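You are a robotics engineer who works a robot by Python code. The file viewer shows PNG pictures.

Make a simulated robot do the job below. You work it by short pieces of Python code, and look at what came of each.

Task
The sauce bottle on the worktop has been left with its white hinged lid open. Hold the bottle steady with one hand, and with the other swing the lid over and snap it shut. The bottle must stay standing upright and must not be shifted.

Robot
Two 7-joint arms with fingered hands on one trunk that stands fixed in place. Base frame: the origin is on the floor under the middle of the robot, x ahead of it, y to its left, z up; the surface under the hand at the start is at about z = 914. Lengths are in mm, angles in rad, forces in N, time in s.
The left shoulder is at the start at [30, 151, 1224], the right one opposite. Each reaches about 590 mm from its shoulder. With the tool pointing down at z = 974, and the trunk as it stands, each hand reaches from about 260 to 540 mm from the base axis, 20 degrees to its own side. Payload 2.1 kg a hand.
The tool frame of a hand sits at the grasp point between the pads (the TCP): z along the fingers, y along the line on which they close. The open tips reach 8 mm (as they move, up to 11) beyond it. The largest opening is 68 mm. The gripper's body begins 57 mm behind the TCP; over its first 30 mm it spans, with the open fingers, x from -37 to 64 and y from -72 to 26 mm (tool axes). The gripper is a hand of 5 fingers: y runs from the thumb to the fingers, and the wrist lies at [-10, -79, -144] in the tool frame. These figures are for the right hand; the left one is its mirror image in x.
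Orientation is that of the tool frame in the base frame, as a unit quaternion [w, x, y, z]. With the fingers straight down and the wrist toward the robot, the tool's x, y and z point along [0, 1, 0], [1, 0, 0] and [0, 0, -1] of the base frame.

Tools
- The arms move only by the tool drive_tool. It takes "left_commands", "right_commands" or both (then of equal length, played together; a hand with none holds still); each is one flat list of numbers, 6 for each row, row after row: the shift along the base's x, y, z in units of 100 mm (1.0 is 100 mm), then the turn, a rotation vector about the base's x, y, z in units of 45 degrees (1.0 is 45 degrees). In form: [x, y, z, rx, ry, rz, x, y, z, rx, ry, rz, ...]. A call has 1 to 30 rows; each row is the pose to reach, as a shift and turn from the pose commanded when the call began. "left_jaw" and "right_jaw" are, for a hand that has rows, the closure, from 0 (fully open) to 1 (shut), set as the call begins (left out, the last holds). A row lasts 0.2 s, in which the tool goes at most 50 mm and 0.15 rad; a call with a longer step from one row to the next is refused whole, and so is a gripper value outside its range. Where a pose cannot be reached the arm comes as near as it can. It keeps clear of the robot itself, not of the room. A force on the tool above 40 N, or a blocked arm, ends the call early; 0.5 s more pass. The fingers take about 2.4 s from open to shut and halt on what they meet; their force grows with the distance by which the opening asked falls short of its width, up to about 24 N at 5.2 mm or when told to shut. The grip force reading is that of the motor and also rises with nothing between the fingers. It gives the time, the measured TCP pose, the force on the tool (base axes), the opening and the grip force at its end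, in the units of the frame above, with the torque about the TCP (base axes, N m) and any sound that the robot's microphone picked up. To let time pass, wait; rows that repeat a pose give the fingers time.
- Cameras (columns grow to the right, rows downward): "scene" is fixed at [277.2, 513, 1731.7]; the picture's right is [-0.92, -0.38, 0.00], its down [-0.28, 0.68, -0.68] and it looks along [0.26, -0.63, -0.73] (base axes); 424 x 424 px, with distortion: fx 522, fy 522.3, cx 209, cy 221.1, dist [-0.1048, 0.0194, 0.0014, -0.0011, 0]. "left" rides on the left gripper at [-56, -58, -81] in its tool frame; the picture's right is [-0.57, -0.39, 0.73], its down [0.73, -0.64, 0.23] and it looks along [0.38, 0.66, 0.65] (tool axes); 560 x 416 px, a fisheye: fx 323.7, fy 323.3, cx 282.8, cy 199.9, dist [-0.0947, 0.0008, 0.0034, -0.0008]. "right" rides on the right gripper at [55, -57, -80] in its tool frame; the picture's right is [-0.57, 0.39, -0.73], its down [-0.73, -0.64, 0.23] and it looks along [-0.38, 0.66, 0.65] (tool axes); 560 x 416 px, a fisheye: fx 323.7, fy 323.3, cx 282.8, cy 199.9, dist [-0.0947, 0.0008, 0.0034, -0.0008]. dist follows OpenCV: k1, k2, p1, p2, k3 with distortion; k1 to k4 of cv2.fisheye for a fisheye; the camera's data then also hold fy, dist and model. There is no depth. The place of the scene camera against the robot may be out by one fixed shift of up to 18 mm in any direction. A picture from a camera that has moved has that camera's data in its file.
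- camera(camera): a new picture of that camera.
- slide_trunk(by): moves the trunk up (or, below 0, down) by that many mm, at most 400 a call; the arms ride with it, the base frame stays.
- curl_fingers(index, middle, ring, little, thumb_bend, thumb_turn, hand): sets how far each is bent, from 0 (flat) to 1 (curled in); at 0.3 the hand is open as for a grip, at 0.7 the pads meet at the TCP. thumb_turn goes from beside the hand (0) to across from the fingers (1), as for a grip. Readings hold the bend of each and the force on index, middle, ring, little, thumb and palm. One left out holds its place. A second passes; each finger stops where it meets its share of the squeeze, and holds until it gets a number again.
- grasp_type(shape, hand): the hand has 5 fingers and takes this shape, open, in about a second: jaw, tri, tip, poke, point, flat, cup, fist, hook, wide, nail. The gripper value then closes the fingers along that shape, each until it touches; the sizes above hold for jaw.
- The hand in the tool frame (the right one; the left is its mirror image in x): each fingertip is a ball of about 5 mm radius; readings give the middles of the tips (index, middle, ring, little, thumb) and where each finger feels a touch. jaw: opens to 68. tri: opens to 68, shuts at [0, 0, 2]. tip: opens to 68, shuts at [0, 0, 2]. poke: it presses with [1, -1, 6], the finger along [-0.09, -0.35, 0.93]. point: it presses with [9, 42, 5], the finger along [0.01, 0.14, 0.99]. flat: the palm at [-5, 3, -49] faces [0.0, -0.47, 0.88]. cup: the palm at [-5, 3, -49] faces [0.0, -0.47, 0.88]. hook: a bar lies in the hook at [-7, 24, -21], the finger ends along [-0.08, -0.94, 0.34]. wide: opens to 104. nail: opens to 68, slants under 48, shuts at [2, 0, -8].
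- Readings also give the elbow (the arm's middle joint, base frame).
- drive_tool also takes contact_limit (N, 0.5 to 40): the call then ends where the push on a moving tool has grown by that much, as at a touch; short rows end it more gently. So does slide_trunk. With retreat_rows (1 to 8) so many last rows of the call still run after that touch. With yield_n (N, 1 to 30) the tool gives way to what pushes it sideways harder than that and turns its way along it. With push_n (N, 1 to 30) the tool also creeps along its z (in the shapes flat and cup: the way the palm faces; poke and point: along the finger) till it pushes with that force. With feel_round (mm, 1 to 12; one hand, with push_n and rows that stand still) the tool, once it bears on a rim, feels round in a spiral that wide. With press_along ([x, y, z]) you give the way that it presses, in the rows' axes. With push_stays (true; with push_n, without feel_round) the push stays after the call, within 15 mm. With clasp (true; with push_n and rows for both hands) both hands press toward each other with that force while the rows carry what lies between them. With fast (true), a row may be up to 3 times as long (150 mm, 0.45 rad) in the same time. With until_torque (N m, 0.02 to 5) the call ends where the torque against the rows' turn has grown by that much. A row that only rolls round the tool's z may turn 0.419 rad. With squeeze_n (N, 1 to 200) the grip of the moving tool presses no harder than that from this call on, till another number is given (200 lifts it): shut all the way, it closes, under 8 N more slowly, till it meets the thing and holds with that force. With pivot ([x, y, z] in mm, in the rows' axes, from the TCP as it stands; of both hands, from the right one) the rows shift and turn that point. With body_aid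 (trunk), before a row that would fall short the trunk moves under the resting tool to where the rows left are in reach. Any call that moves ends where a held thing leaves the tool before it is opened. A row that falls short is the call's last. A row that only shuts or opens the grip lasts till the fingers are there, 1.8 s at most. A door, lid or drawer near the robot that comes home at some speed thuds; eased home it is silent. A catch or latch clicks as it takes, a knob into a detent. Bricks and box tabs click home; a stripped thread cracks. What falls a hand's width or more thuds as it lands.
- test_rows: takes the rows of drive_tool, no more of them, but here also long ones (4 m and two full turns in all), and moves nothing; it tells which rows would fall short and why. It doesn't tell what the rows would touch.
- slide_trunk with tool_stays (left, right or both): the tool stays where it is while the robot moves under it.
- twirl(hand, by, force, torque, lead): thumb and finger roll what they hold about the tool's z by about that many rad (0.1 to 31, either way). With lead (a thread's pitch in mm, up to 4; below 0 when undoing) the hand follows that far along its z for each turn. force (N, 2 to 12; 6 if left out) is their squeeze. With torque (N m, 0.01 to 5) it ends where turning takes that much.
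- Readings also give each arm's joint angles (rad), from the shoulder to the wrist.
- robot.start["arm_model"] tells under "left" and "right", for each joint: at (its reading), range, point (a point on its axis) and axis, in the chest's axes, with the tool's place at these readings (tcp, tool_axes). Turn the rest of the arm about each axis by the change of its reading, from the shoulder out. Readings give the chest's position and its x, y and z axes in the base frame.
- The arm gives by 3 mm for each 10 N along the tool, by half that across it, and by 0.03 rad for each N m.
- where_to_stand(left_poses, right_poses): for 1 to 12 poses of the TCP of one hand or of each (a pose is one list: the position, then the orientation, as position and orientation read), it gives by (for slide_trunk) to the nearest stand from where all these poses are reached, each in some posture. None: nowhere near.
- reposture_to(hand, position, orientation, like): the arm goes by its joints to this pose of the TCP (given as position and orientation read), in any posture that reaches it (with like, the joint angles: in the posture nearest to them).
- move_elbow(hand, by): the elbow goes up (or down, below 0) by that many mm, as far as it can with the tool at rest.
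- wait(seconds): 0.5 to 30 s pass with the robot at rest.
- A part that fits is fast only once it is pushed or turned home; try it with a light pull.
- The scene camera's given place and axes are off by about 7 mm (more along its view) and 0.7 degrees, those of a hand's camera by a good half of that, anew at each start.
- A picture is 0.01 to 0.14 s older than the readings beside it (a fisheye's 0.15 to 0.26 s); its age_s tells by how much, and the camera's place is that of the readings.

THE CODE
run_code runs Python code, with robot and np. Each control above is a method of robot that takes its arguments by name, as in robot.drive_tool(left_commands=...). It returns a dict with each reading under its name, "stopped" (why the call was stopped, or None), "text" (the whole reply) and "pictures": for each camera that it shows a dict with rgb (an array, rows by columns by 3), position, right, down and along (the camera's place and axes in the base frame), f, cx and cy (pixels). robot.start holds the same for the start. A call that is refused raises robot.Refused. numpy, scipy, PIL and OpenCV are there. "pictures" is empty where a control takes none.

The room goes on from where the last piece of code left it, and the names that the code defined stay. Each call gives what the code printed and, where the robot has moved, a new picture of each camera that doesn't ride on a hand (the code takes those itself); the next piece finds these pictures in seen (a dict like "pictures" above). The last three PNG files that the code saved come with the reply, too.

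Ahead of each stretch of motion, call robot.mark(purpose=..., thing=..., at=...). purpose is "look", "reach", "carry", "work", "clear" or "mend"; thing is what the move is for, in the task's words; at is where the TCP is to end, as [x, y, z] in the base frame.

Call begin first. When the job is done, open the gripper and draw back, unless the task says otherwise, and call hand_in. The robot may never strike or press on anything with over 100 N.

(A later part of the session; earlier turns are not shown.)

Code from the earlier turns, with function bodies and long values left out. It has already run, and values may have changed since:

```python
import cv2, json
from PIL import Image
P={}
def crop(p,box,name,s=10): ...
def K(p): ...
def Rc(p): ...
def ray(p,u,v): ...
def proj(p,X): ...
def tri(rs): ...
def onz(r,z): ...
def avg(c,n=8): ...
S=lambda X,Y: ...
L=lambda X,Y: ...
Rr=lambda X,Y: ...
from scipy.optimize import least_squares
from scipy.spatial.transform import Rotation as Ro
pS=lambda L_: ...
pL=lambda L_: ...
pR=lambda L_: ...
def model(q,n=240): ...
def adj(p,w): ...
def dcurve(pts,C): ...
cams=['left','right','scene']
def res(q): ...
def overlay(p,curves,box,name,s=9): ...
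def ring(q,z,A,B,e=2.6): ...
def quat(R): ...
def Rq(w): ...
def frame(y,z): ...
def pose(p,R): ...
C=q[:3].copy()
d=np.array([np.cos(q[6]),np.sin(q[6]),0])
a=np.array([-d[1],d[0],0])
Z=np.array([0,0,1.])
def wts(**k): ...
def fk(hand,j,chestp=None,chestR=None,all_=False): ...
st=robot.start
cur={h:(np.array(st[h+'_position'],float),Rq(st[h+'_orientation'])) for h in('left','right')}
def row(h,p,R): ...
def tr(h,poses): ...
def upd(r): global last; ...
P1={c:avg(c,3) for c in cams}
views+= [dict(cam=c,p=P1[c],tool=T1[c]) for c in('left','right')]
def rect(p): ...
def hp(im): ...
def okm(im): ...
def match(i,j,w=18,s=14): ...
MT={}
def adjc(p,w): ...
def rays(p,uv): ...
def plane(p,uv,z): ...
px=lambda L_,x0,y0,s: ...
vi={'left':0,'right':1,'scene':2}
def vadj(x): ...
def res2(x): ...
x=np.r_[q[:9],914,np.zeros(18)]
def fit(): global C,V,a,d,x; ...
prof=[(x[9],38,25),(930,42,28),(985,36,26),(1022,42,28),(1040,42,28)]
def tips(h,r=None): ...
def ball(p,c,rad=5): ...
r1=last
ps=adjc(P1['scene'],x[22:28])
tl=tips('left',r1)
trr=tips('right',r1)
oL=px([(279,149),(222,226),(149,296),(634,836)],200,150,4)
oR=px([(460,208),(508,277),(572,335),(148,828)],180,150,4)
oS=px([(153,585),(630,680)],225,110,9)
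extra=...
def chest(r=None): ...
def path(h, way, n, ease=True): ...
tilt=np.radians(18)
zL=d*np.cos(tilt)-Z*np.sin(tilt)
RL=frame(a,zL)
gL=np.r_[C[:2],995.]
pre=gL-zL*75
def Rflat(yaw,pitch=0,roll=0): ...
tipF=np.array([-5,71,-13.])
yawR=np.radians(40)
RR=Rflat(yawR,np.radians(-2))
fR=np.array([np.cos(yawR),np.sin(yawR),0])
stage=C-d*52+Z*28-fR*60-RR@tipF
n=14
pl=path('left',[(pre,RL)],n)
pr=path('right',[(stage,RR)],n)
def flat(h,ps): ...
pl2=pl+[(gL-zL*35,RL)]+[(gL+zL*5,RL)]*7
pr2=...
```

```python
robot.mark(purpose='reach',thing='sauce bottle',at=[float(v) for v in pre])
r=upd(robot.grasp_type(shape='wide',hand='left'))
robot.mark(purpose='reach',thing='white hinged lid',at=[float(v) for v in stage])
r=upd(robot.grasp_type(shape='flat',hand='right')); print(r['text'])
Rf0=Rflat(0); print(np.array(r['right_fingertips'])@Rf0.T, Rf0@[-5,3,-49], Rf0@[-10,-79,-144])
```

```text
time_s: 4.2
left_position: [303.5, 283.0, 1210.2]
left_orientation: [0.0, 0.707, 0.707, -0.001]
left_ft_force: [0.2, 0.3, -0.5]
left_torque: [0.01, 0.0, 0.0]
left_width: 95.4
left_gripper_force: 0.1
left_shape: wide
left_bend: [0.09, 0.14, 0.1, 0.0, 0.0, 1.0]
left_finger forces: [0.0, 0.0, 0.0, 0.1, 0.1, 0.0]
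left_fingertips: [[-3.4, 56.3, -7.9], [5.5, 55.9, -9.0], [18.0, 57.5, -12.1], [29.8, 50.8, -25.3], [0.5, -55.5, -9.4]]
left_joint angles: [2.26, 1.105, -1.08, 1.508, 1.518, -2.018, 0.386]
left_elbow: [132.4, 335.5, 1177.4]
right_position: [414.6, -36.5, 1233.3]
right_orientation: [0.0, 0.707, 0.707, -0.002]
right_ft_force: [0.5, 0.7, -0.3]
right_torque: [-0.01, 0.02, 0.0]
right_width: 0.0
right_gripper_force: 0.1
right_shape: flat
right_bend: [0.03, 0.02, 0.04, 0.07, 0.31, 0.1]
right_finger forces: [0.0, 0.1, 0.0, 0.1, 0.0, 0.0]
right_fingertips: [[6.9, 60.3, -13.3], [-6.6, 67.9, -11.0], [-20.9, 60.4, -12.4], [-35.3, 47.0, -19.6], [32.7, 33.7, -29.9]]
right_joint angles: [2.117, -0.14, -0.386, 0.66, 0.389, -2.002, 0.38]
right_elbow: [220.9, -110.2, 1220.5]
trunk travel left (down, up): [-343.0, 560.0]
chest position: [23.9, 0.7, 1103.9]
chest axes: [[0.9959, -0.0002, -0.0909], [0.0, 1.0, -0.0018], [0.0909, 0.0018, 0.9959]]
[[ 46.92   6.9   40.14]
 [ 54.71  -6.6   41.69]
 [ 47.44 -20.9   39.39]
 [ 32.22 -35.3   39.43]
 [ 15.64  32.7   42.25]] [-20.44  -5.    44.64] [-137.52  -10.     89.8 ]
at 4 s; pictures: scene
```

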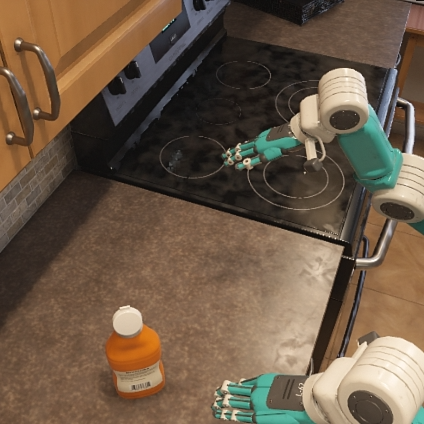

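```python
tipF=np.array([-6.6,67.9,-11.0])
RR=Rflat(yawR,np.radians(-4))
stage=C-d*62+Z*32-fR*55-RR@tipF
pl=path('left',[(pre,RL)],n); pr=path('right',[(stage,RR)],n)
t_=robot.test_rows(left_commands=flat('left',pl),right_commands=flat('right',pr))['text']; print(t_)
if t_.startswith('every'):
    robot.mark(purpose='reach',thing='sauce bottle',at=[float(v) for v in pre])
    r=upd(robot.drive_tool(left_commands=flat('left',pl),right_commands=flat('right',pr),left_jaw=0)); print(r['text'])
    P2={c:avg(c,3) for c in cams}; r2=last
    for c in('left','right'):
        p=adjc(P2[c],x[10+6*vi[c]:16+6*vi[c]])
        overlay(p,[ring(x,z,A,B,2.5) for z,A,B in prof]+list(model(x).values()),(0,0,560,416),c[0]+'.png',2)
```

```text
every row is in reach
left fingertips at the last pose, as now bent (base frame): [[537.0, 278.0, 1025.0], [534.0, 282.0, 1015.0], [531.0, 287.0, 1005.0], [517.0, 297.0, 998.0], [444.0, 215.0, 1022.0]]
right fingertips at the last pose, as now bent (base frame): [[440.0, 204.0, 1145.0], [456.0, 198.0, 1146.0], [461.0, 182.0, 1147.0], [457.0, 161.0, 1141.0], [405.0, 200.0, 1144.0]]
time_s: 11.0
left_position: [498.1, 242.1, 1017.8]
left_orientation: [0.522, 0.369, 0.72, -0.27]
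left_ft_force: [-0.7, 0.3, -0.4]
left_torque: [-0.02, -0.01, -0.01]
left_width: 95.4
left_gripper_force: 0.1
left_shape: wide
left_bend: [0.09, 0.14, 0.1, 0.0, 0.0, 1.0]
left_finger forces: [0.0, 0.0, 0.1, 0.1, 0.0, 0.1]
left_fingertips: [[-3.4, 56.3, -7.9], [5.5, 55.9, -9.0], [18.0, 57.5, -12.1], [29.8, 50.8, -25.3], [0.5, -55.5, -9.4]]
left_joint angles: [1.344, 1.155, -1.342, 1.456, 1.388, -0.175, 1.442]
left_elbow: [144.1, 341.3, 1076.3]
right_position: [411.0, 168.8, 1097.9]
right_orientation: [0.116, 0.405, 0.872, 0.251]
right_ft_force: [-0.2, -0.3, -0.2]
right_torque: [0.02, 0.04, -0.02]
right_width: 63.3
right_gripper_force: 0.0
right_shape: flat
right_bend: [0.0, 0.0, 0.0, 0.02, 0.7, 0.0]
right_finger forces: [0.0, 0.0, 0.1, 0.0, 0.1, 0.0]
right_fingertips: [[8.6, 62.9, -16.3], [-6.5, 70.3, -13.1], [-22.1, 65.8, -17.3], [-36.6, 49.0, -21.7], [26.9, 37.5, -30.8]]
right_joint angles: [1.674, -0.024, -1.241, 1.443, 0.679, -1.019, 0.88]
right_elbow: [255.2, -123.0, 1114.0]
left joints allow a turn about the tool's z of: [0.0, -1.571]
right joints allow a turn about the tool's z of: [1.047, -1.222]
trunk travel left (down, up): [-343.0, 560.0]
chest position: [23.5, 2.5, 1105.0]
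chest axes: [[0.9958, -0.0002, -0.0913], [0.0, 1.0, -0.0022], [0.0913, 0.0022, 0.9958]]
at 16 s; pictures: scene, l.png, r.png
```

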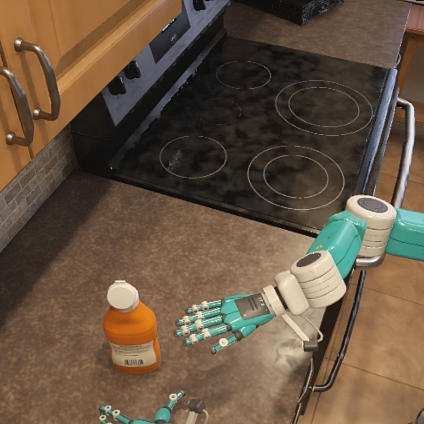

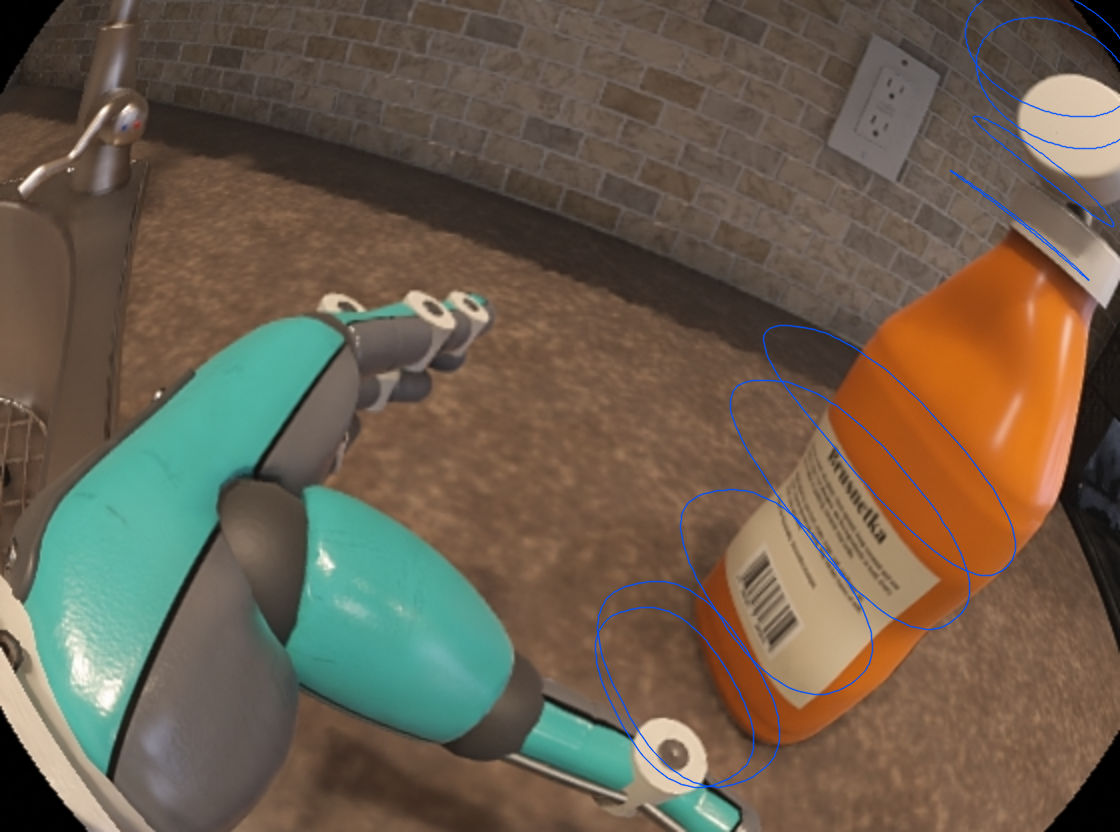

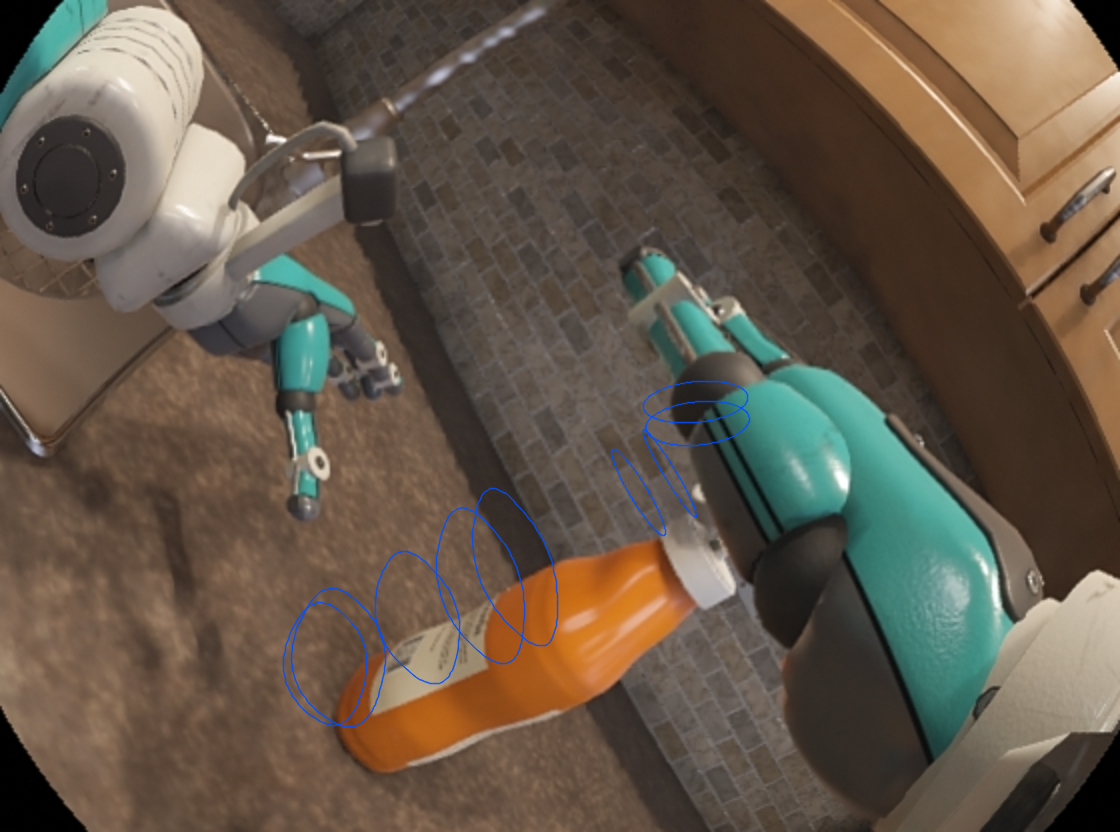

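```python
print(r2['stopped'],r2['pictures'].keys(),[k for k in r2 if 'sound' in k])
rn=robot.camera(camera='scene'); print(rn['text'])
ims=[P1['scene']['rgb']]+([r2['pictures']['scene']['rgb']] if 'scene' in r2['pictures'] else [])+[P2['scene']['rgb'],rn['pictures']['scene']['rgb']]
Image.fromarray(np.hstack([cv2.resize(i[264:424,80:220],None,fx=3,fy=3,interpolation=cv2.INTER_CUBIC) for i in ims])).save('cmp.png')
# planned clearance of fingertips to the bottle's old axis
for (p,R),(p2,R2) in zip(pl,pr):
    tL=p+np.array(r2['left_fingertips'])@R.T; tR=p2+np.array(r2['right_fingertips'])@R2.T
    print(np.linalg.norm((tL-C)[:,:2],axis=1).min().round(), np.linalg.norm((tR-C)[:,:2],axis=1).min().round())
print(pre,stage)
```

```text
None dict_keys([]) []
taken
194.0 202.0
184.0 192.0
174.0 180.0
163.0 165.0
151.0 148.0
140.0 131.0
129.0 116.0
120.0 102.0
112.0 88.0
106.0 79.0
101.0 74.0
98.0 73.0
97.0 71.0
96.0 72.0
[ 494.55  241.77 1018.18] [ 414.03  170.67 1098.83]
at 18 s; pictures: cmp.png
```

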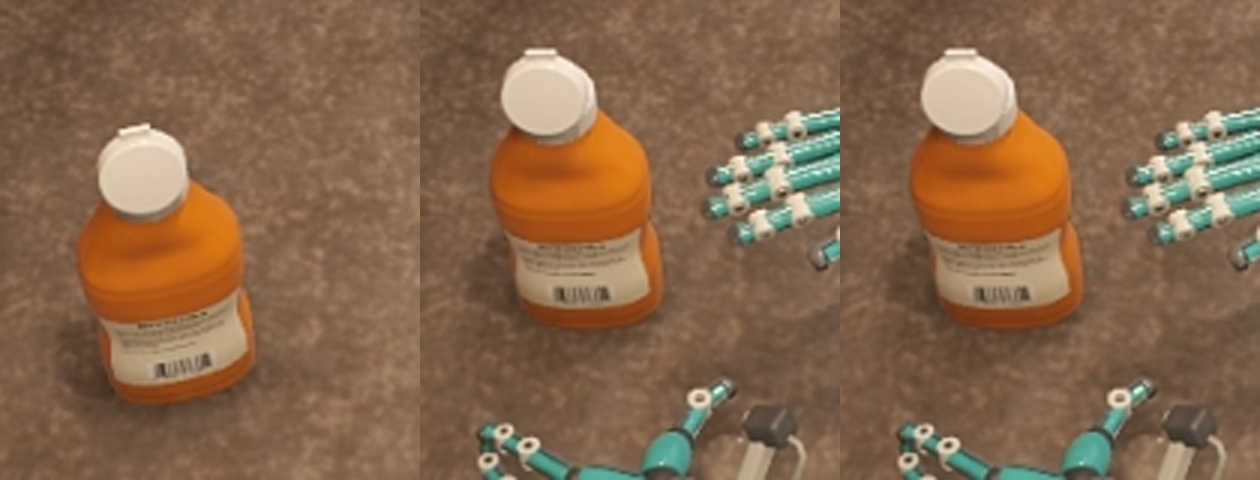

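```python
crop(P2['left'],(480,25,560,165),'l.png',8)
crop(P2['right'],(310,230,390,320),'r.png',11)
crop(P2['scene'],(95,270,155,330),'s.png',15)
views+= [dict(cam=c,p=P2[c]) for c in('left','right','scene')]
RV=[rect(v['p']) for v in views]
for j in (5,6):
    for i in (0,1,3,4):
        m=match(i,j,w=14)
        if len(m): print(i,j,len(m),np.median(m[:,4:],0),m[:,4:].std(0)); MT[i,j]=m
print({c:P2[c]['position'] for c in cams})
```

```text
0 5 35 [0.87 3.43] [0.61 1.48]
1 5 51 [4.82 9.91] [2.84 6.45]
3 5 23 [-1.51  2.7 ] [0.61 0.69]
4 5 42 [5.53 4.34] [3.33 5.92]
0 6 37 [-5.   -1.98] [6.88 4.29]
1 6 22 [-4.28  7.97] [2.08 2.04]
3 6 33 [-6.51 -3.59] [7.44 3.42]
4 6 12 [-2.57 10.36] [2.38 1.66]
{'left': array([ 415.3,  258.1, 1095.9]), 'right': array([ 306.1,  151.8, 1135.3]), 'scene': array([ 277.2,  513. , 1731.7])}
at 18 s; pictures: l.png, r.png, s.png
```

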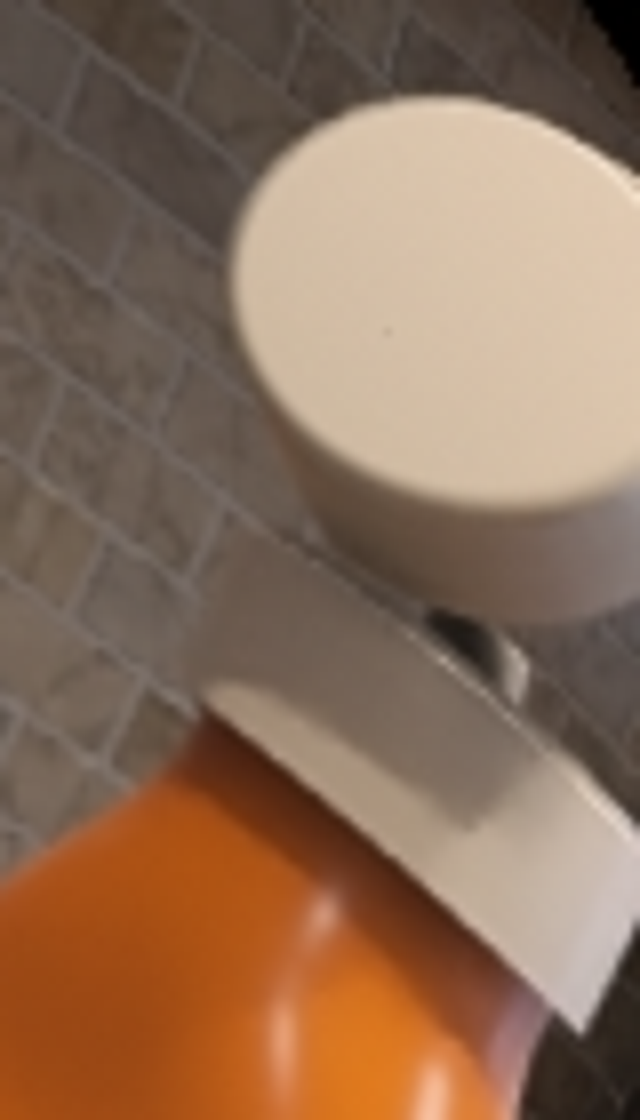

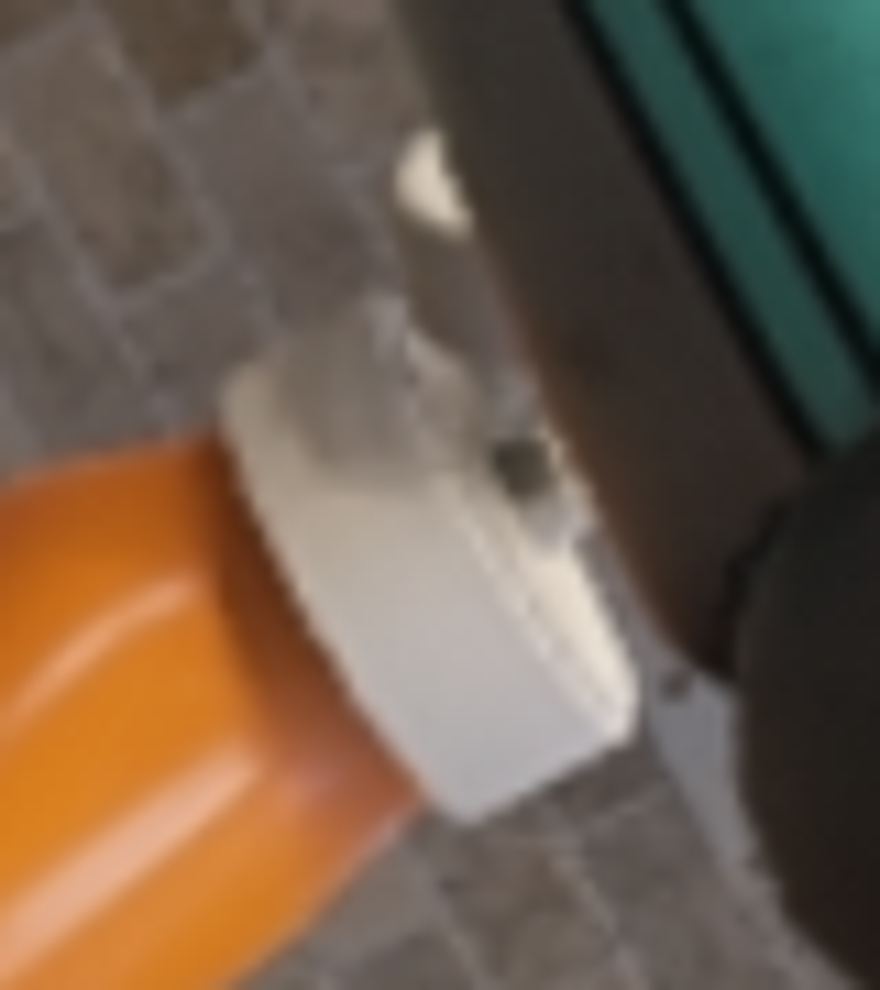

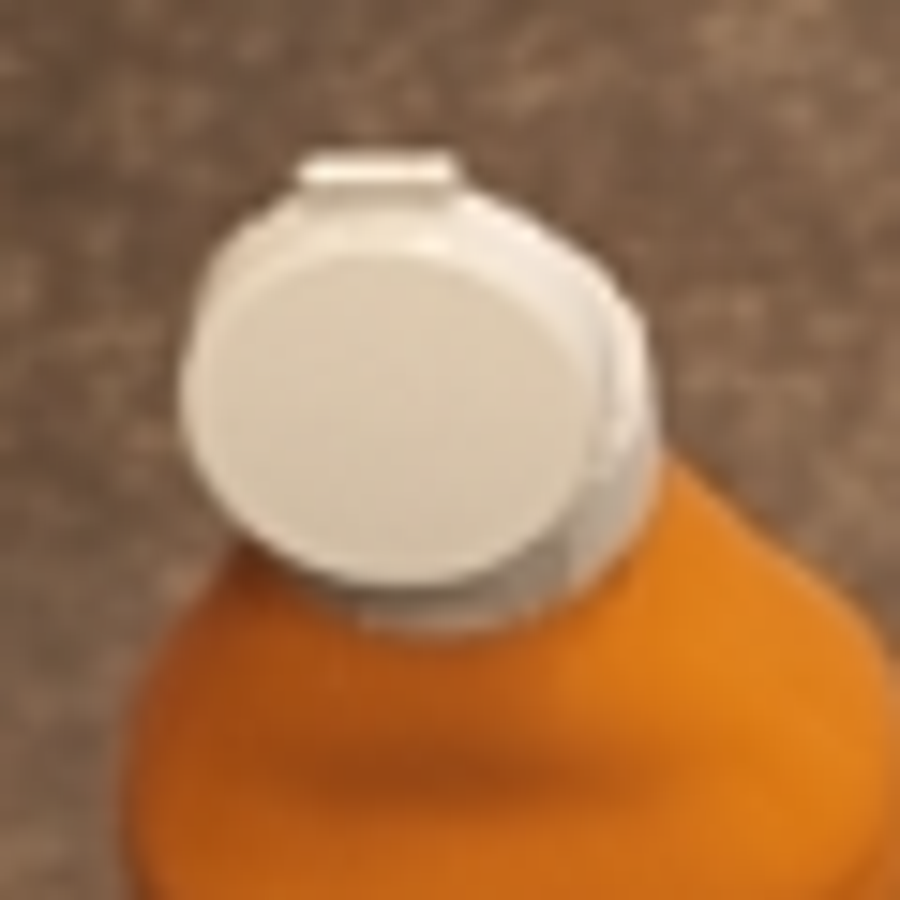

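```python
OB2=[(5,'lt',px([(230,280),(250,200),(320,125),(420,96),(520,112),(600,165),(620,480),(510,510),(400,480),(300,420),(248,350)],480,25,8)),
(5,'lb',px([(340,550),(420,595),(520,622),(610,612)],480,25,8)),
(5,'ct',px([(260,525),(400,622),(520,722),(630,825)],480,25,8)),
(5,'cb',px([(185,688),(300,782),(420,882),(520,975),(583,1032)],480,25,8)),
(6,'cb',px([(218,390),(235,480),(300,615),(380,740),(465,823)],310,230,11)),
(6,'ct',px([(450,520),(520,640),(610,738),(636,710),(610,620),(575,550)],310,230,11)),
(7,'lt',px([(182,390),(215,305),(290,255),(380,238),(480,258),(560,320),(595,410),(560,510),(480,570),(390,588),(290,560),(215,485)],95,270,15)),
(7,'lb',px([(220,250),(270,205),(490,200),(570,265),(612,350)],95,270,15)),
(7,'cb',px([(662,450),(635,540),(560,605),(450,635),(350,618)],95,270,15))]
tl2=tips('left',r2); tr2=tips('right',r2)
oS2=np.array([[(713-420)/3+79.5,208/3+263.5],[(741-420)/3+79.5,234/3+263.5],[(716-420)/3+79.5,177/3+263.5],[(745-420)/3+79.5,141/3+263.5],[(725-420)/3+79.5,388/3+263.5]])
def xnew(x):
    y=x[:9].copy(); y[0],y[1],y[6],y[7]=x[28:32]; return y
def ex2(x,V):
    M=model(xnew(x)); out=[]
    for i,k,pts in OB2: out+=list(dcurve(pts,proj(V[i],M[k]))/0.7)
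    out+=list(((proj(V[7],np.vstack([tr2[[1,0,2,3]],tl2[4]]))-oS2)/1.0).ravel())
    out+=list(((proj(V[6],tl2[4])-[152.5,252.5])/2.0).ravel())
    return out
extra=extra[:3]+[ex2]
x=np.r_[x[:28],558,143,-1.15,1.13]
C_old=C.copy()
def fit():
    global x,C,d,a,V,xn
    f=least_squares(res2,x,x_scale=np.r_[[1]*6,.02,.02,1,1,([1]*3+[.003]*3)*3,1,1,.02,.02],loss='soft_l1',max_nfev=40); x=f.x
    print(x[:10],np.degrees(x[6:8]),f.cost,len(f.fun)); print(x[10:28].reshape(3,6)*[1,1,1,57,57,57]); print(x[28:30],np.degrees(x[30:32]))
    xn=xnew(x); C=xn[:3].copy(); d=np.array([np.cos(xn[6]),np.sin(xn[6]),0]); a=np.array([-d[1],d[0],0]); V=vadj(x)
fit()
print(np.round(ex2(x,V)[-12:],1))
prof=[(x[9],38,25),(935,41,27),(960,41,27),(985,36,26),(1005,36,26),(1025,40,27),(1045,41,27)]
cu=[ring(xn,z,A,B,2.5) for z,A,B in prof]+list(model(xn).values())
overlay(V[5],cu,(320,20,560,390),'l.png',3);overlay(V[6],cu,(150,200,400,400),'r.png',4);overlay(V[7],cu,(80,260,200,380),'s.png',8)
```

```text
[ 539.79  182.73 1109.35   19.66   13.8     9.58   -0.96    1.13    1.97
  914.95] [-55.19  64.49] 746.0411926843091 1912
[[  0.1   -2.92   5.19  -0.39  -0.05  -0.13]
 [  2.66  -5.06 -11.02   0.45   0.02  -0.37]
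 [ -8.13  -1.66   6.75   0.64   0.49   0.2 ]]
[564.93 148.05] [-66.42  65.87]
[-0.   1.2  0.   1.2  0.2 -0.1 -0.3  1.9 -1.  -0.1 -1.   1.1]
at 18 s; pictures: l.png, r.png, s.png
```

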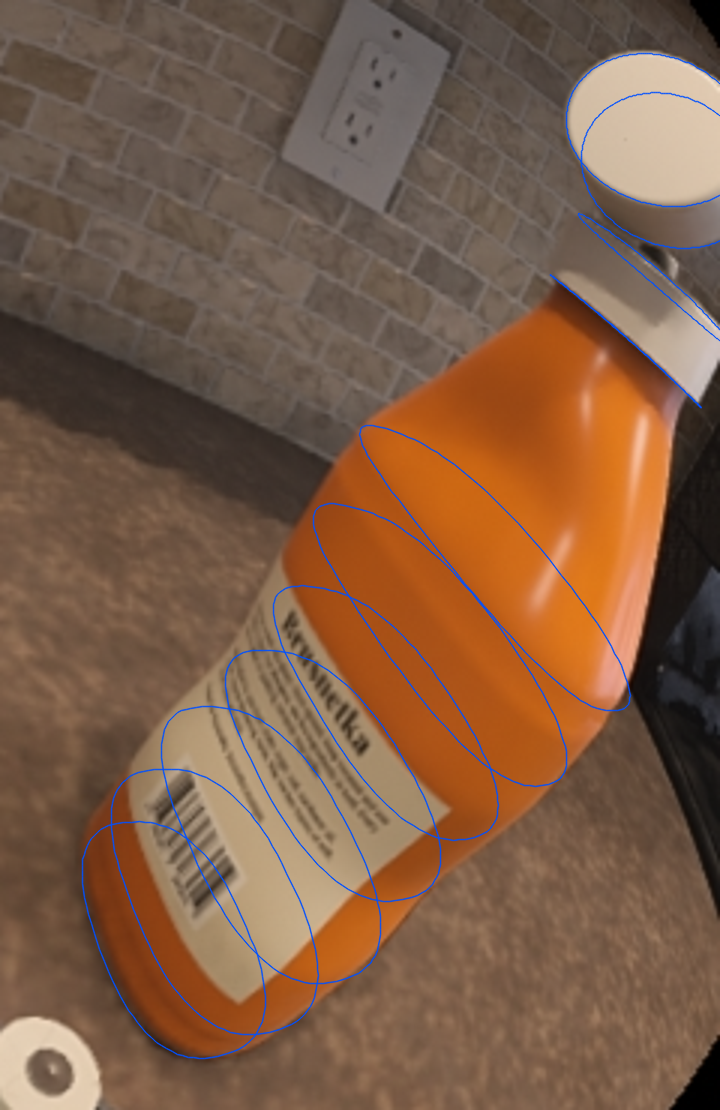

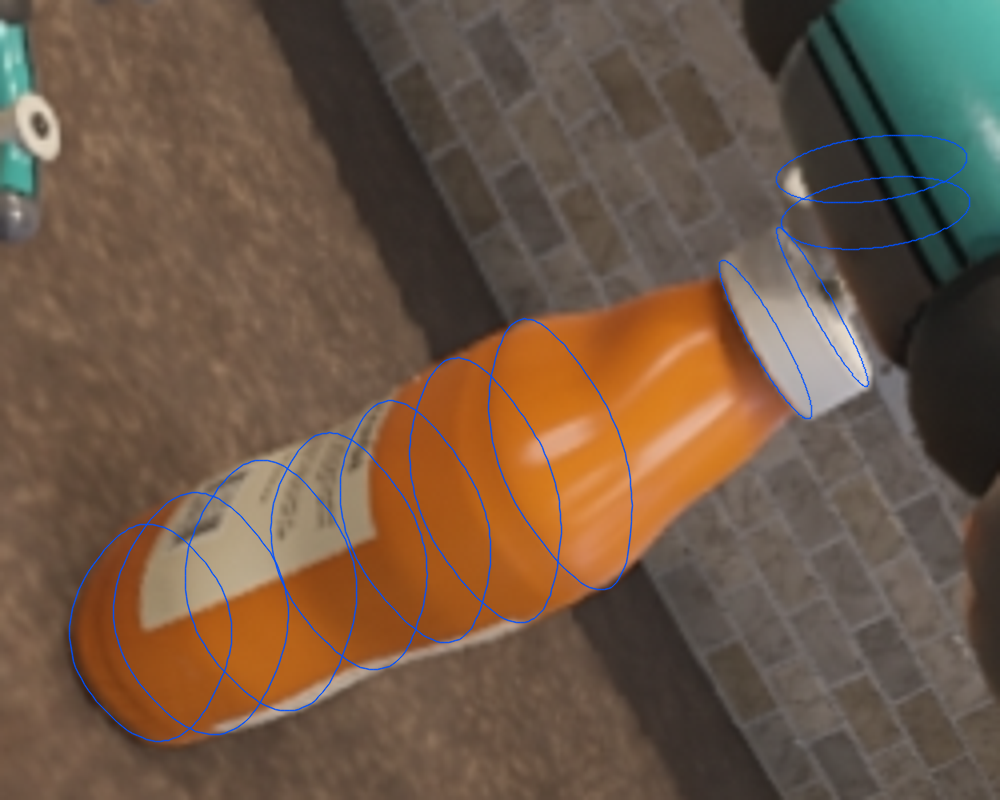

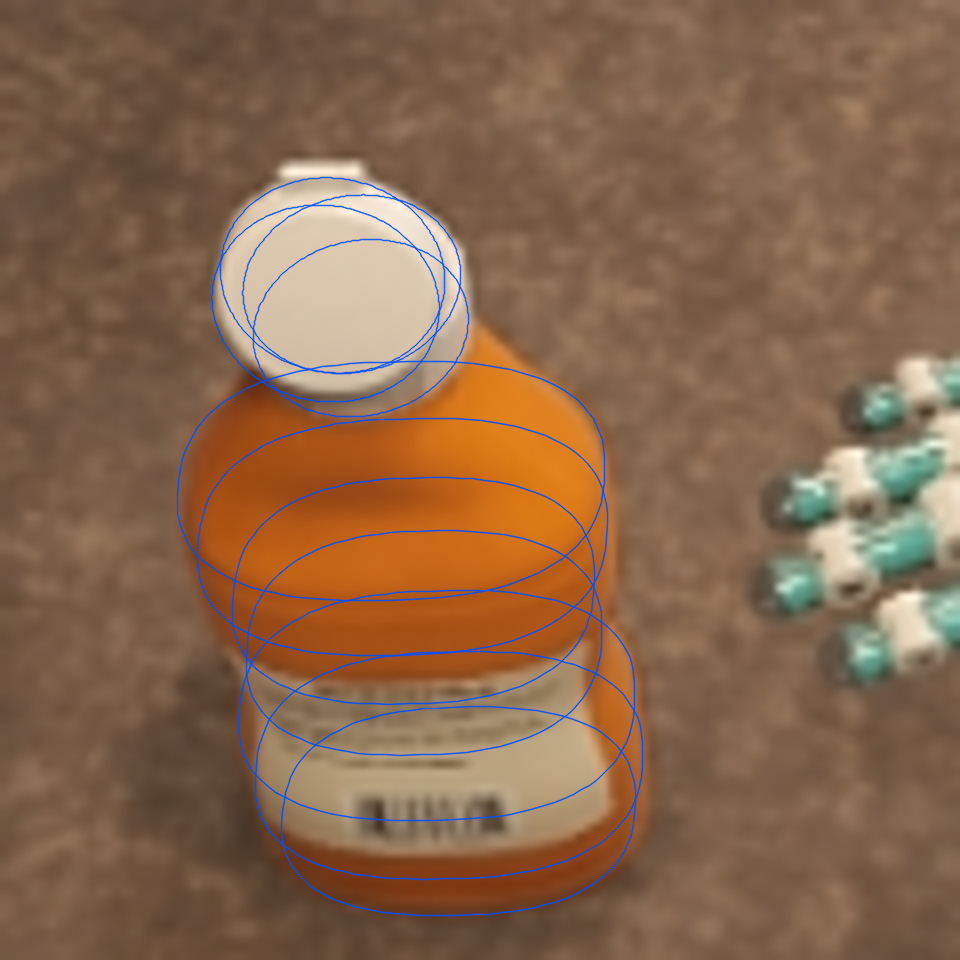

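```python
mount={}
for h in('left','right'):
    p0=np.array(st[h+'_position']);R0=Rq(st[h+'_orientation']); mount[h]=(R0.T@(P[h]['position']-p0),R0.T@Rc(P[h]))
def restpose(h):
    p=robot.camera(camera=h)['pictures'][h]; R=Rc(p)@mount[h][1].T; U,_,Vt=np.linalg.svd(R); R=U@Vt
    return p['position']-R@mount[h][0],R
for h in('left','right'):
    rp=restpose(h); print(h,rp[0],cur[h][0],Ro.from_matrix(rp[1]@cur[h][1].T).magnitude()); cur[h]=rp
Rz=lambda deg:Ro.from_rotvec(Z*np.radians(deg)).as_matrix()
dL=Rz(4)@d; aL=Rz(4)@a; zL=dL*np.cos(tilt)-Z*np.sin(tilt); RL=frame(aL,zL)
gL=np.r_[C[:2],992.]+dL*2
yawR=np.radians(32); RR=Rflat(yawR,np.radians(-2))
TR=np.array(r2['right_fingertips']); tipF=TR[1]
B=np.c_[a,d,Z]
print('tips rel. middle (a,d,z)\n',(TR-tipF)@RR.T@B,(np.array([-5,3,-49])-tipF)@RR.T@B)
def pr_(dd,zz,aa,R=None):
    R=RR if R is None else R
    return (C+d*dd+Z*zz+a*aa-R@tipF,R)
n=8
pl=path('left',[(gL-zL*45,RL),(gL,RL)],n); pr=path('right',[pr_(-66,34,4)],n)
sw=[pr_(*v) for v in((-50,34,4),(-30,33,4),(-15,30,4),(0,22,4),(3,14,4),(3,4,4))]
print(robot.test_rows(left_commands=flat('left',pl+[pl[-1]]*6),right_commands=flat('right',pr+sw))['text'])
for p,R in pl: print(((p+np.array(r2['left_fingertips'])[[1,4]]@R.T-C)@B).ravel())
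```

```text
left [ 496.98  242.48 1016.78] [ 498.1  242.1 1017.8] 0.0038106460260069397
right [ 408.61  169.25 1098.25] [ 411.   168.8 1097.9] 0.0021551232955745714
tips rel. middle (a,d,z)
 [[-10.13 -13.77  -0.94]
 [  0.     0.     0.  ]
 [ -3.65  16.31   1.38]
 [-18.09  33.11  -3.24]
 [-41.74 -27.59  -1.14]] [-75.63   9.68  -2.7 ]
right hand would fall short: row 7, 8, 9 (row 7: joint 2 at its end (1 is at the shoulder); short by 5.0 mm and 0.0 rad; another posture of the arm reaches the last pose; with body_aid the robot looks for a place from which the rows are in reach)
left fingertips at the last pose, as now bent (base frame): [[610.0, 176.0, 1000.0], [608.0, 179.0, 990.0], [606.0, 185.0, 981.0], [594.0, 197.0, 973.0], [510.0, 127.0, 997.0]]
right fingertips at the last pose, as now bent (base frame): [[558.0, 155.0, 1112.0], [572.0, 147.0, 1113.0], [576.0, 131.0, 1114.0], [568.0, 110.0, 1112.0], [522.0, 155.0, 1112.0]]
[  31.99 -124.71  -96.04  -77.14 -102.38  -90.89]
[  37.53 -109.23  -97.42  -72.26  -90.37  -92.34]
[ 43.6  -90.69 -99.46 -66.82 -76.   -94.46]
[  48.99  -70.96 -102.45  -61.88  -60.06  -97.53]
[  52.62  -52.04 -106.61  -58.44  -43.3  -101.73]
[  54.29  -35.41 -111.6   -56.8   -26.94 -106.73]
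[  54.91  -21.79 -116.33  -56.15  -12.99 -111.45]
[  55.19  -12.14 -119.8   -55.86   -3.21 -114.92]
at 21 s; pictures: scene
```

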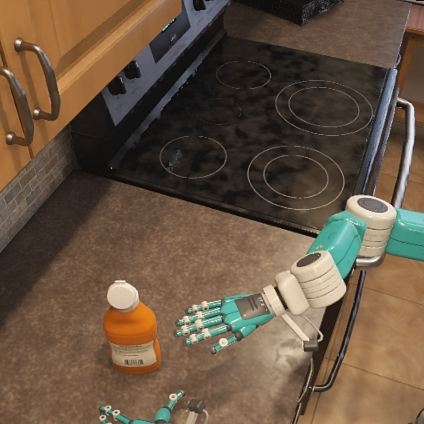

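```python
for i in range(4): print(restpose('left')[0],restpose('right')[0])
for yaw in (30,35,40):
  for p0,p1 in((-8,-2),(-6,0),(-6,2),(-6,4)):
    Rs=[Rflat(np.radians(yaw),np.radians(p)) for p in (p0,p0,p0,(p0*3+p1)/4,(p0+p1)/2,p1,p1)]
    pr=path('right',[pr_(-64,34,4,Rs[0])],n)
    sw=[pr_(*v,R) for v,R in zip(((-50,34,4),(-30,33,4),(-15,30,4),(0,22,4),(10,14,4),(10,4,4)),Rs[1:])]
    print(yaw,p0,p1,robot.test_rows(left_commands=flat('left',pl+[pl[-1]]*6),right_commands=flat('right',pr+sw))['text'].split('\n')[0][:150])
```

```text
[ 496.97  242.58 1016.77] [ 408.61  169.26 1098.25]
[ 496.98  242.49 1016.78] [ 408.61  169.26 1098.25]
[ 496.98  242.58 1016.78] [ 408.51  169.26 1098.25]
[ 496.97  242.48 1016.77] [ 408.61  169.25 1098.25]
30 -8 -2 right hand would fall short: row 8 (row 8: joint 2 at its end (1 is at the shoulder); short by 6.0 mm and 0.017 rad; another posture of the arm reache
30 -6 0 right hand would fall short: row 8 (row 8: joint 2 at its end (1 is at the shoulder); short by 8.0 mm and 0.017 rad; another posture of the arm reache
30 -6 2 right hand would fall short: row 8 (row 8: joint 2 at its end (1 is at the shoulder); short by 8.0 mm and 0.017 rad; another posture of the arm reache
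30 -6 4 right hand would fall short: row 8, 13 (row 8: joint 2 at its end (1 is at the shoulder); short by 8.0 mm and 0.017 rad; another posture of the arm re
35 -8 -2 right hand would fall short: row 8 (row 8: joint 2 at its end (1 is at the shoulder); short by 4.0 mm and 0.0 rad; another posture of the arm reaches 
35 -6 0 right hand would fall short: row 8 (row 8: joint 2 at its end (1 is at the shoulder); short by 5.0 mm and 0.0 rad; another posture of the arm reaches 
35 -6 2 right hand would fall short: row 8 (row 8: joint 2 at its end (1 is at the shoulder); short by 5.0 mm and 0.0 rad; another posture of the arm reaches 
35 -6 4 right hand would fall short: row 8, 13, 14 (row 8: joint 2 at its end (1 is at the shoulder); short by 5.0 mm and 0.0 rad; no clear posture reaches th
40 -8 -2 right hand would fall short: row 8 (row 8: joint 2 at its end (1 is at the shoulder); short by 4.0 mm and 0.0 rad; another posture of the arm reaches 
40 -6 0 right hand would fall short: row 8, 10, 11, 12, 13, 14 (row 8: joint 2 at its end (1 is at the shoulder); short by 6.0 mm and 0.0 rad; no clear postur
40 -6 2 right hand would fall short: row 8, 10, 11, 13, 14 (row 8: joint 2 at its end (1 is at the shoulder); short by 6.0 mm and 0.0 rad; no clear posture re
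40 -6 4 right hand would fall short: row 8, 10, 11, 12, 13, 14 (row 8: joint 2 at its end (1 is at the shoulder); short by 6.0 mm and 0.0 rad; no clear postur
at 31 s; pictures: scene
```

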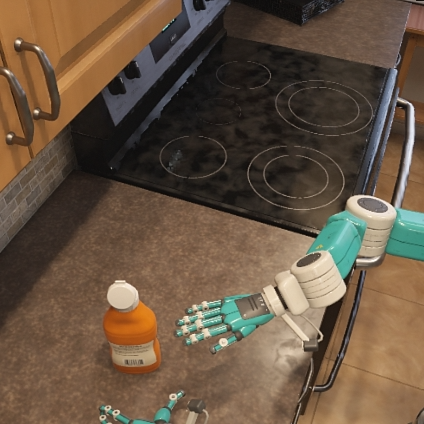

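```python
robot.mark(purpose='reach',thing='sauce bottle',at=[float(v) for v in gL])
r=upd(robot.drive_tool(left_commands=flat('left',pl))); r3=r
def brief(r,hs=('left','right')):
    print('t',r['time_s'],'stopped',r['stopped'])
    for h in hs:
        print(h,{k[len(h)+1:]:r[k] for k in r if k.startswith(h+'_') and k not in(h+'_fingertips',)})
        print(' tips(a,d,z)',((tips(h,r)-C)@B).round(1).tolist())
    print({k:r[k] for k in r if not k.startswith(('left_','right_')) and k not in('text','pictures','chest axes','time_s','stopped')})
brief(r); print(gL)
P3={c:robot.camera(camera=c)['pictures'][c] for c in ('left','right')}
A_=lambda c,p: adjc(p,x[10+6*vi[c]:16+6*vi[c]])
for c in P3: overlay(A_(c,P3[c]),cu,(0,0,560,416),c[0]+'.png',2)
```

```text
t 34.1 stopped None
left {'position': [567.2, 144.8, 991.6], 'orientation': [0.503, 0.422, 0.69, -0.305], 'ft_force': [-1.5, 0.3, -0.8], 'torque': [0.03, 0.0, -0.02], 'width': 95.4, 'gripper_force': 0.1, 'shape': 'wide', 'bend': [0.09, 0.14, 0.1, 0.0, 0.0, 1.0], 'finger forces': [0.0, 0.1, 0.0, 0.0, 1.0, 0.0], 'touch': [None, None, None, None, [0.1, -34.2, -21.5]], 'joint angles': [1.278, 0.576, -1.086, 0.862, 1.88, -0.314, 0.625], 'elbow': [225.9, 250.4, 1039.1]}
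 tips(a,d,z) [[56.5, -6.2, -111.9], [55.9, -9.9, -120.0], [57.1, -16.8, -130.9], [49.4, -32.6, -138.1], [-55.2, -1.6, -115.5]]
right {'position': [410.9, 168.9, 1097.9], 'orientation': [0.116, 0.405, 0.872, 0.251], 'ft_force': [0.0, 0.3, -0.2], 'torque': [-0.04, 0.01, 0.03], 'width': 63.3, 'gripper_force': 0.1, 'shape': 'flat', 'bend': [0.0, 0.0, 0.0, 0.0, 0.7, 0.0], 'finger forces': [0.1, 0.0, 0.1, 0.1, 0.0, 0.1], 'joint angles': [1.676, -0.026, -1.243, 1.443, 0.677, -1.021, 0.881], 'elbow': [259.6, -120.9, 1114.2]}
 tips(a,d,z) [[-92.5, -101.7, 35.8], [-80.5, -89.5, 37.0], [-81.9, -72.8, 38.1], [-93.9, -55.0, 34.6], [-125.7, -110.9, 34.6]]
{"left joints allow a turn about the tool's z of": [0.0, 0.0], 'trunk travel left (down, up)': [-343.0, 560.0], 'chest position': [23.8, 2.0, 1105.0]}
[565.85 146.28 992.  ]
at 35 s; pictures: scene, l.png, r.png
```

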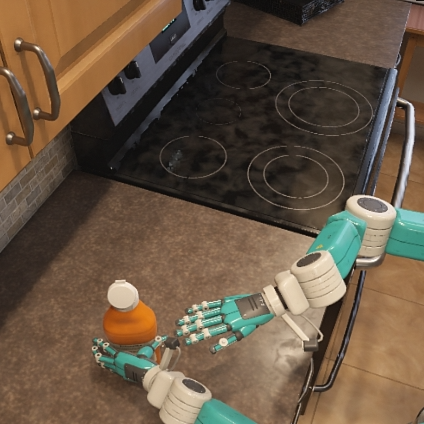

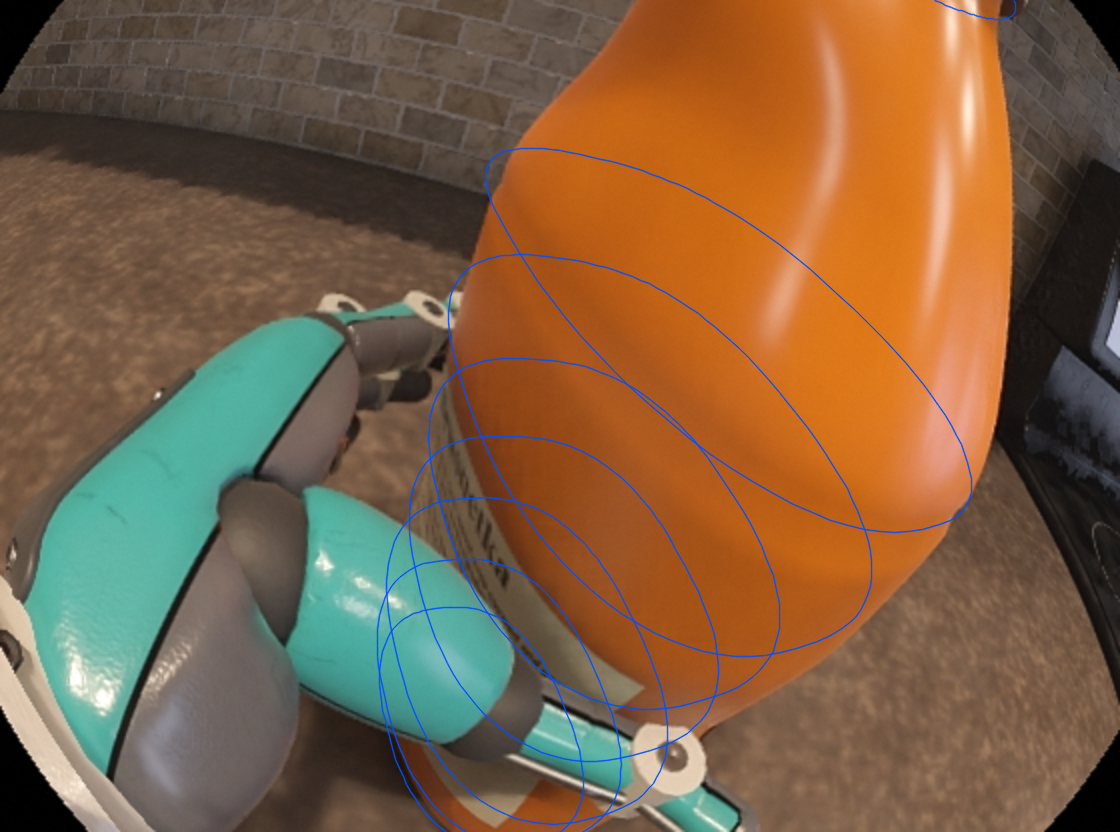

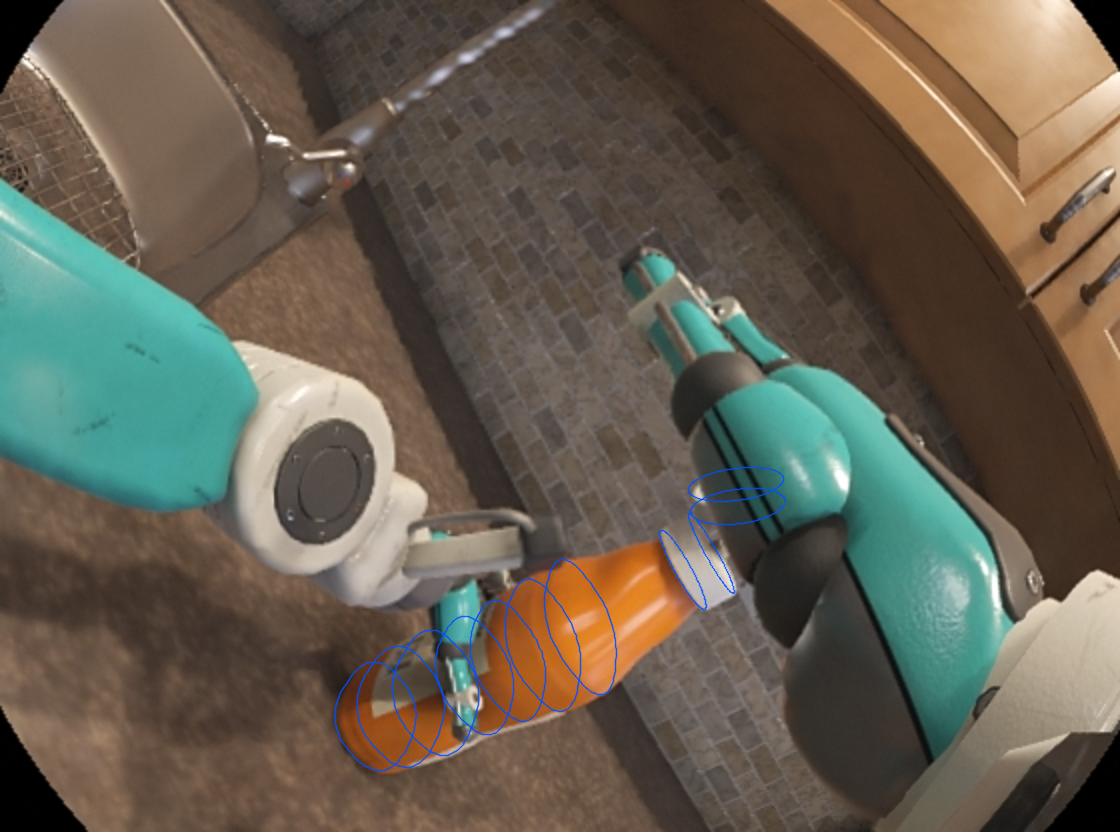

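```python
sh_=-dL*8-aL*0.7
robot.mark(purpose='reach',thing='sauce bottle',at=[float(v) for v in cur['left'][0]+sh_])
rows=[float(v) for k in range(4) for v in list(sh_/100)+[0,0,0]]
r=upd(robot.drive_tool(left_commands=rows,left_jaw=1,squeeze_n=7.5)); r4=r
brief(r,('left',))
P4={c:robot.camera(camera=c)['pictures'][c] for c in cams}
overlay(A_('left',P4['left']),cu,(0,0,560,416),'l.png',2)
overlay(A_('right',P4['right']),cu,(150,200,400,400),'r.png',4);overlay(A_('scene',P4['scene']),cu[-4:],(80,265,200,385),'s.png',8)
```

```text
t 37.3 stopped None
left {'position': [563.3, 152.0, 991.6], 'orientation': [0.503, 0.422, 0.69, -0.305], 'ft_force': [-0.4, 0.0, 0.0], 'mean force': [0.25, 0.1, -0.16], 'torque': [0.0, 0.02, 0.05], 'width': 85.1, 'gripper_force': 0.1, 'shape': 'wide', 'bend': [0.31, 0.32, 0.32, 0.35, 0.0, 1.0], 'finger forces': [0.0, 0.0, 0.0, 0.0, 0.0, 0.0], 'joint angles': [1.264, 0.618, -1.087, 0.911, 1.876, -0.311, 0.642], 'elbow': [218.2, 258.9, 1037.5]}
 tips(a,d,z) [[38.2, -3.7, -114.1], [37.2, -5.9, -124.3], [37.0, -12.5, -134.4], [34.1, -25.4, -141.8], [-55.9, -9.8, -115.5]]
{"left joints allow a turn about the tool's z of": [0.0, -0.873], 'trunk travel left (down, up)': [-343.0, 560.0], 'chest position': [24.5, 1.6, 1103.2]}
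at 38 s; pictures: scene, l.png, r.png, s.png
```

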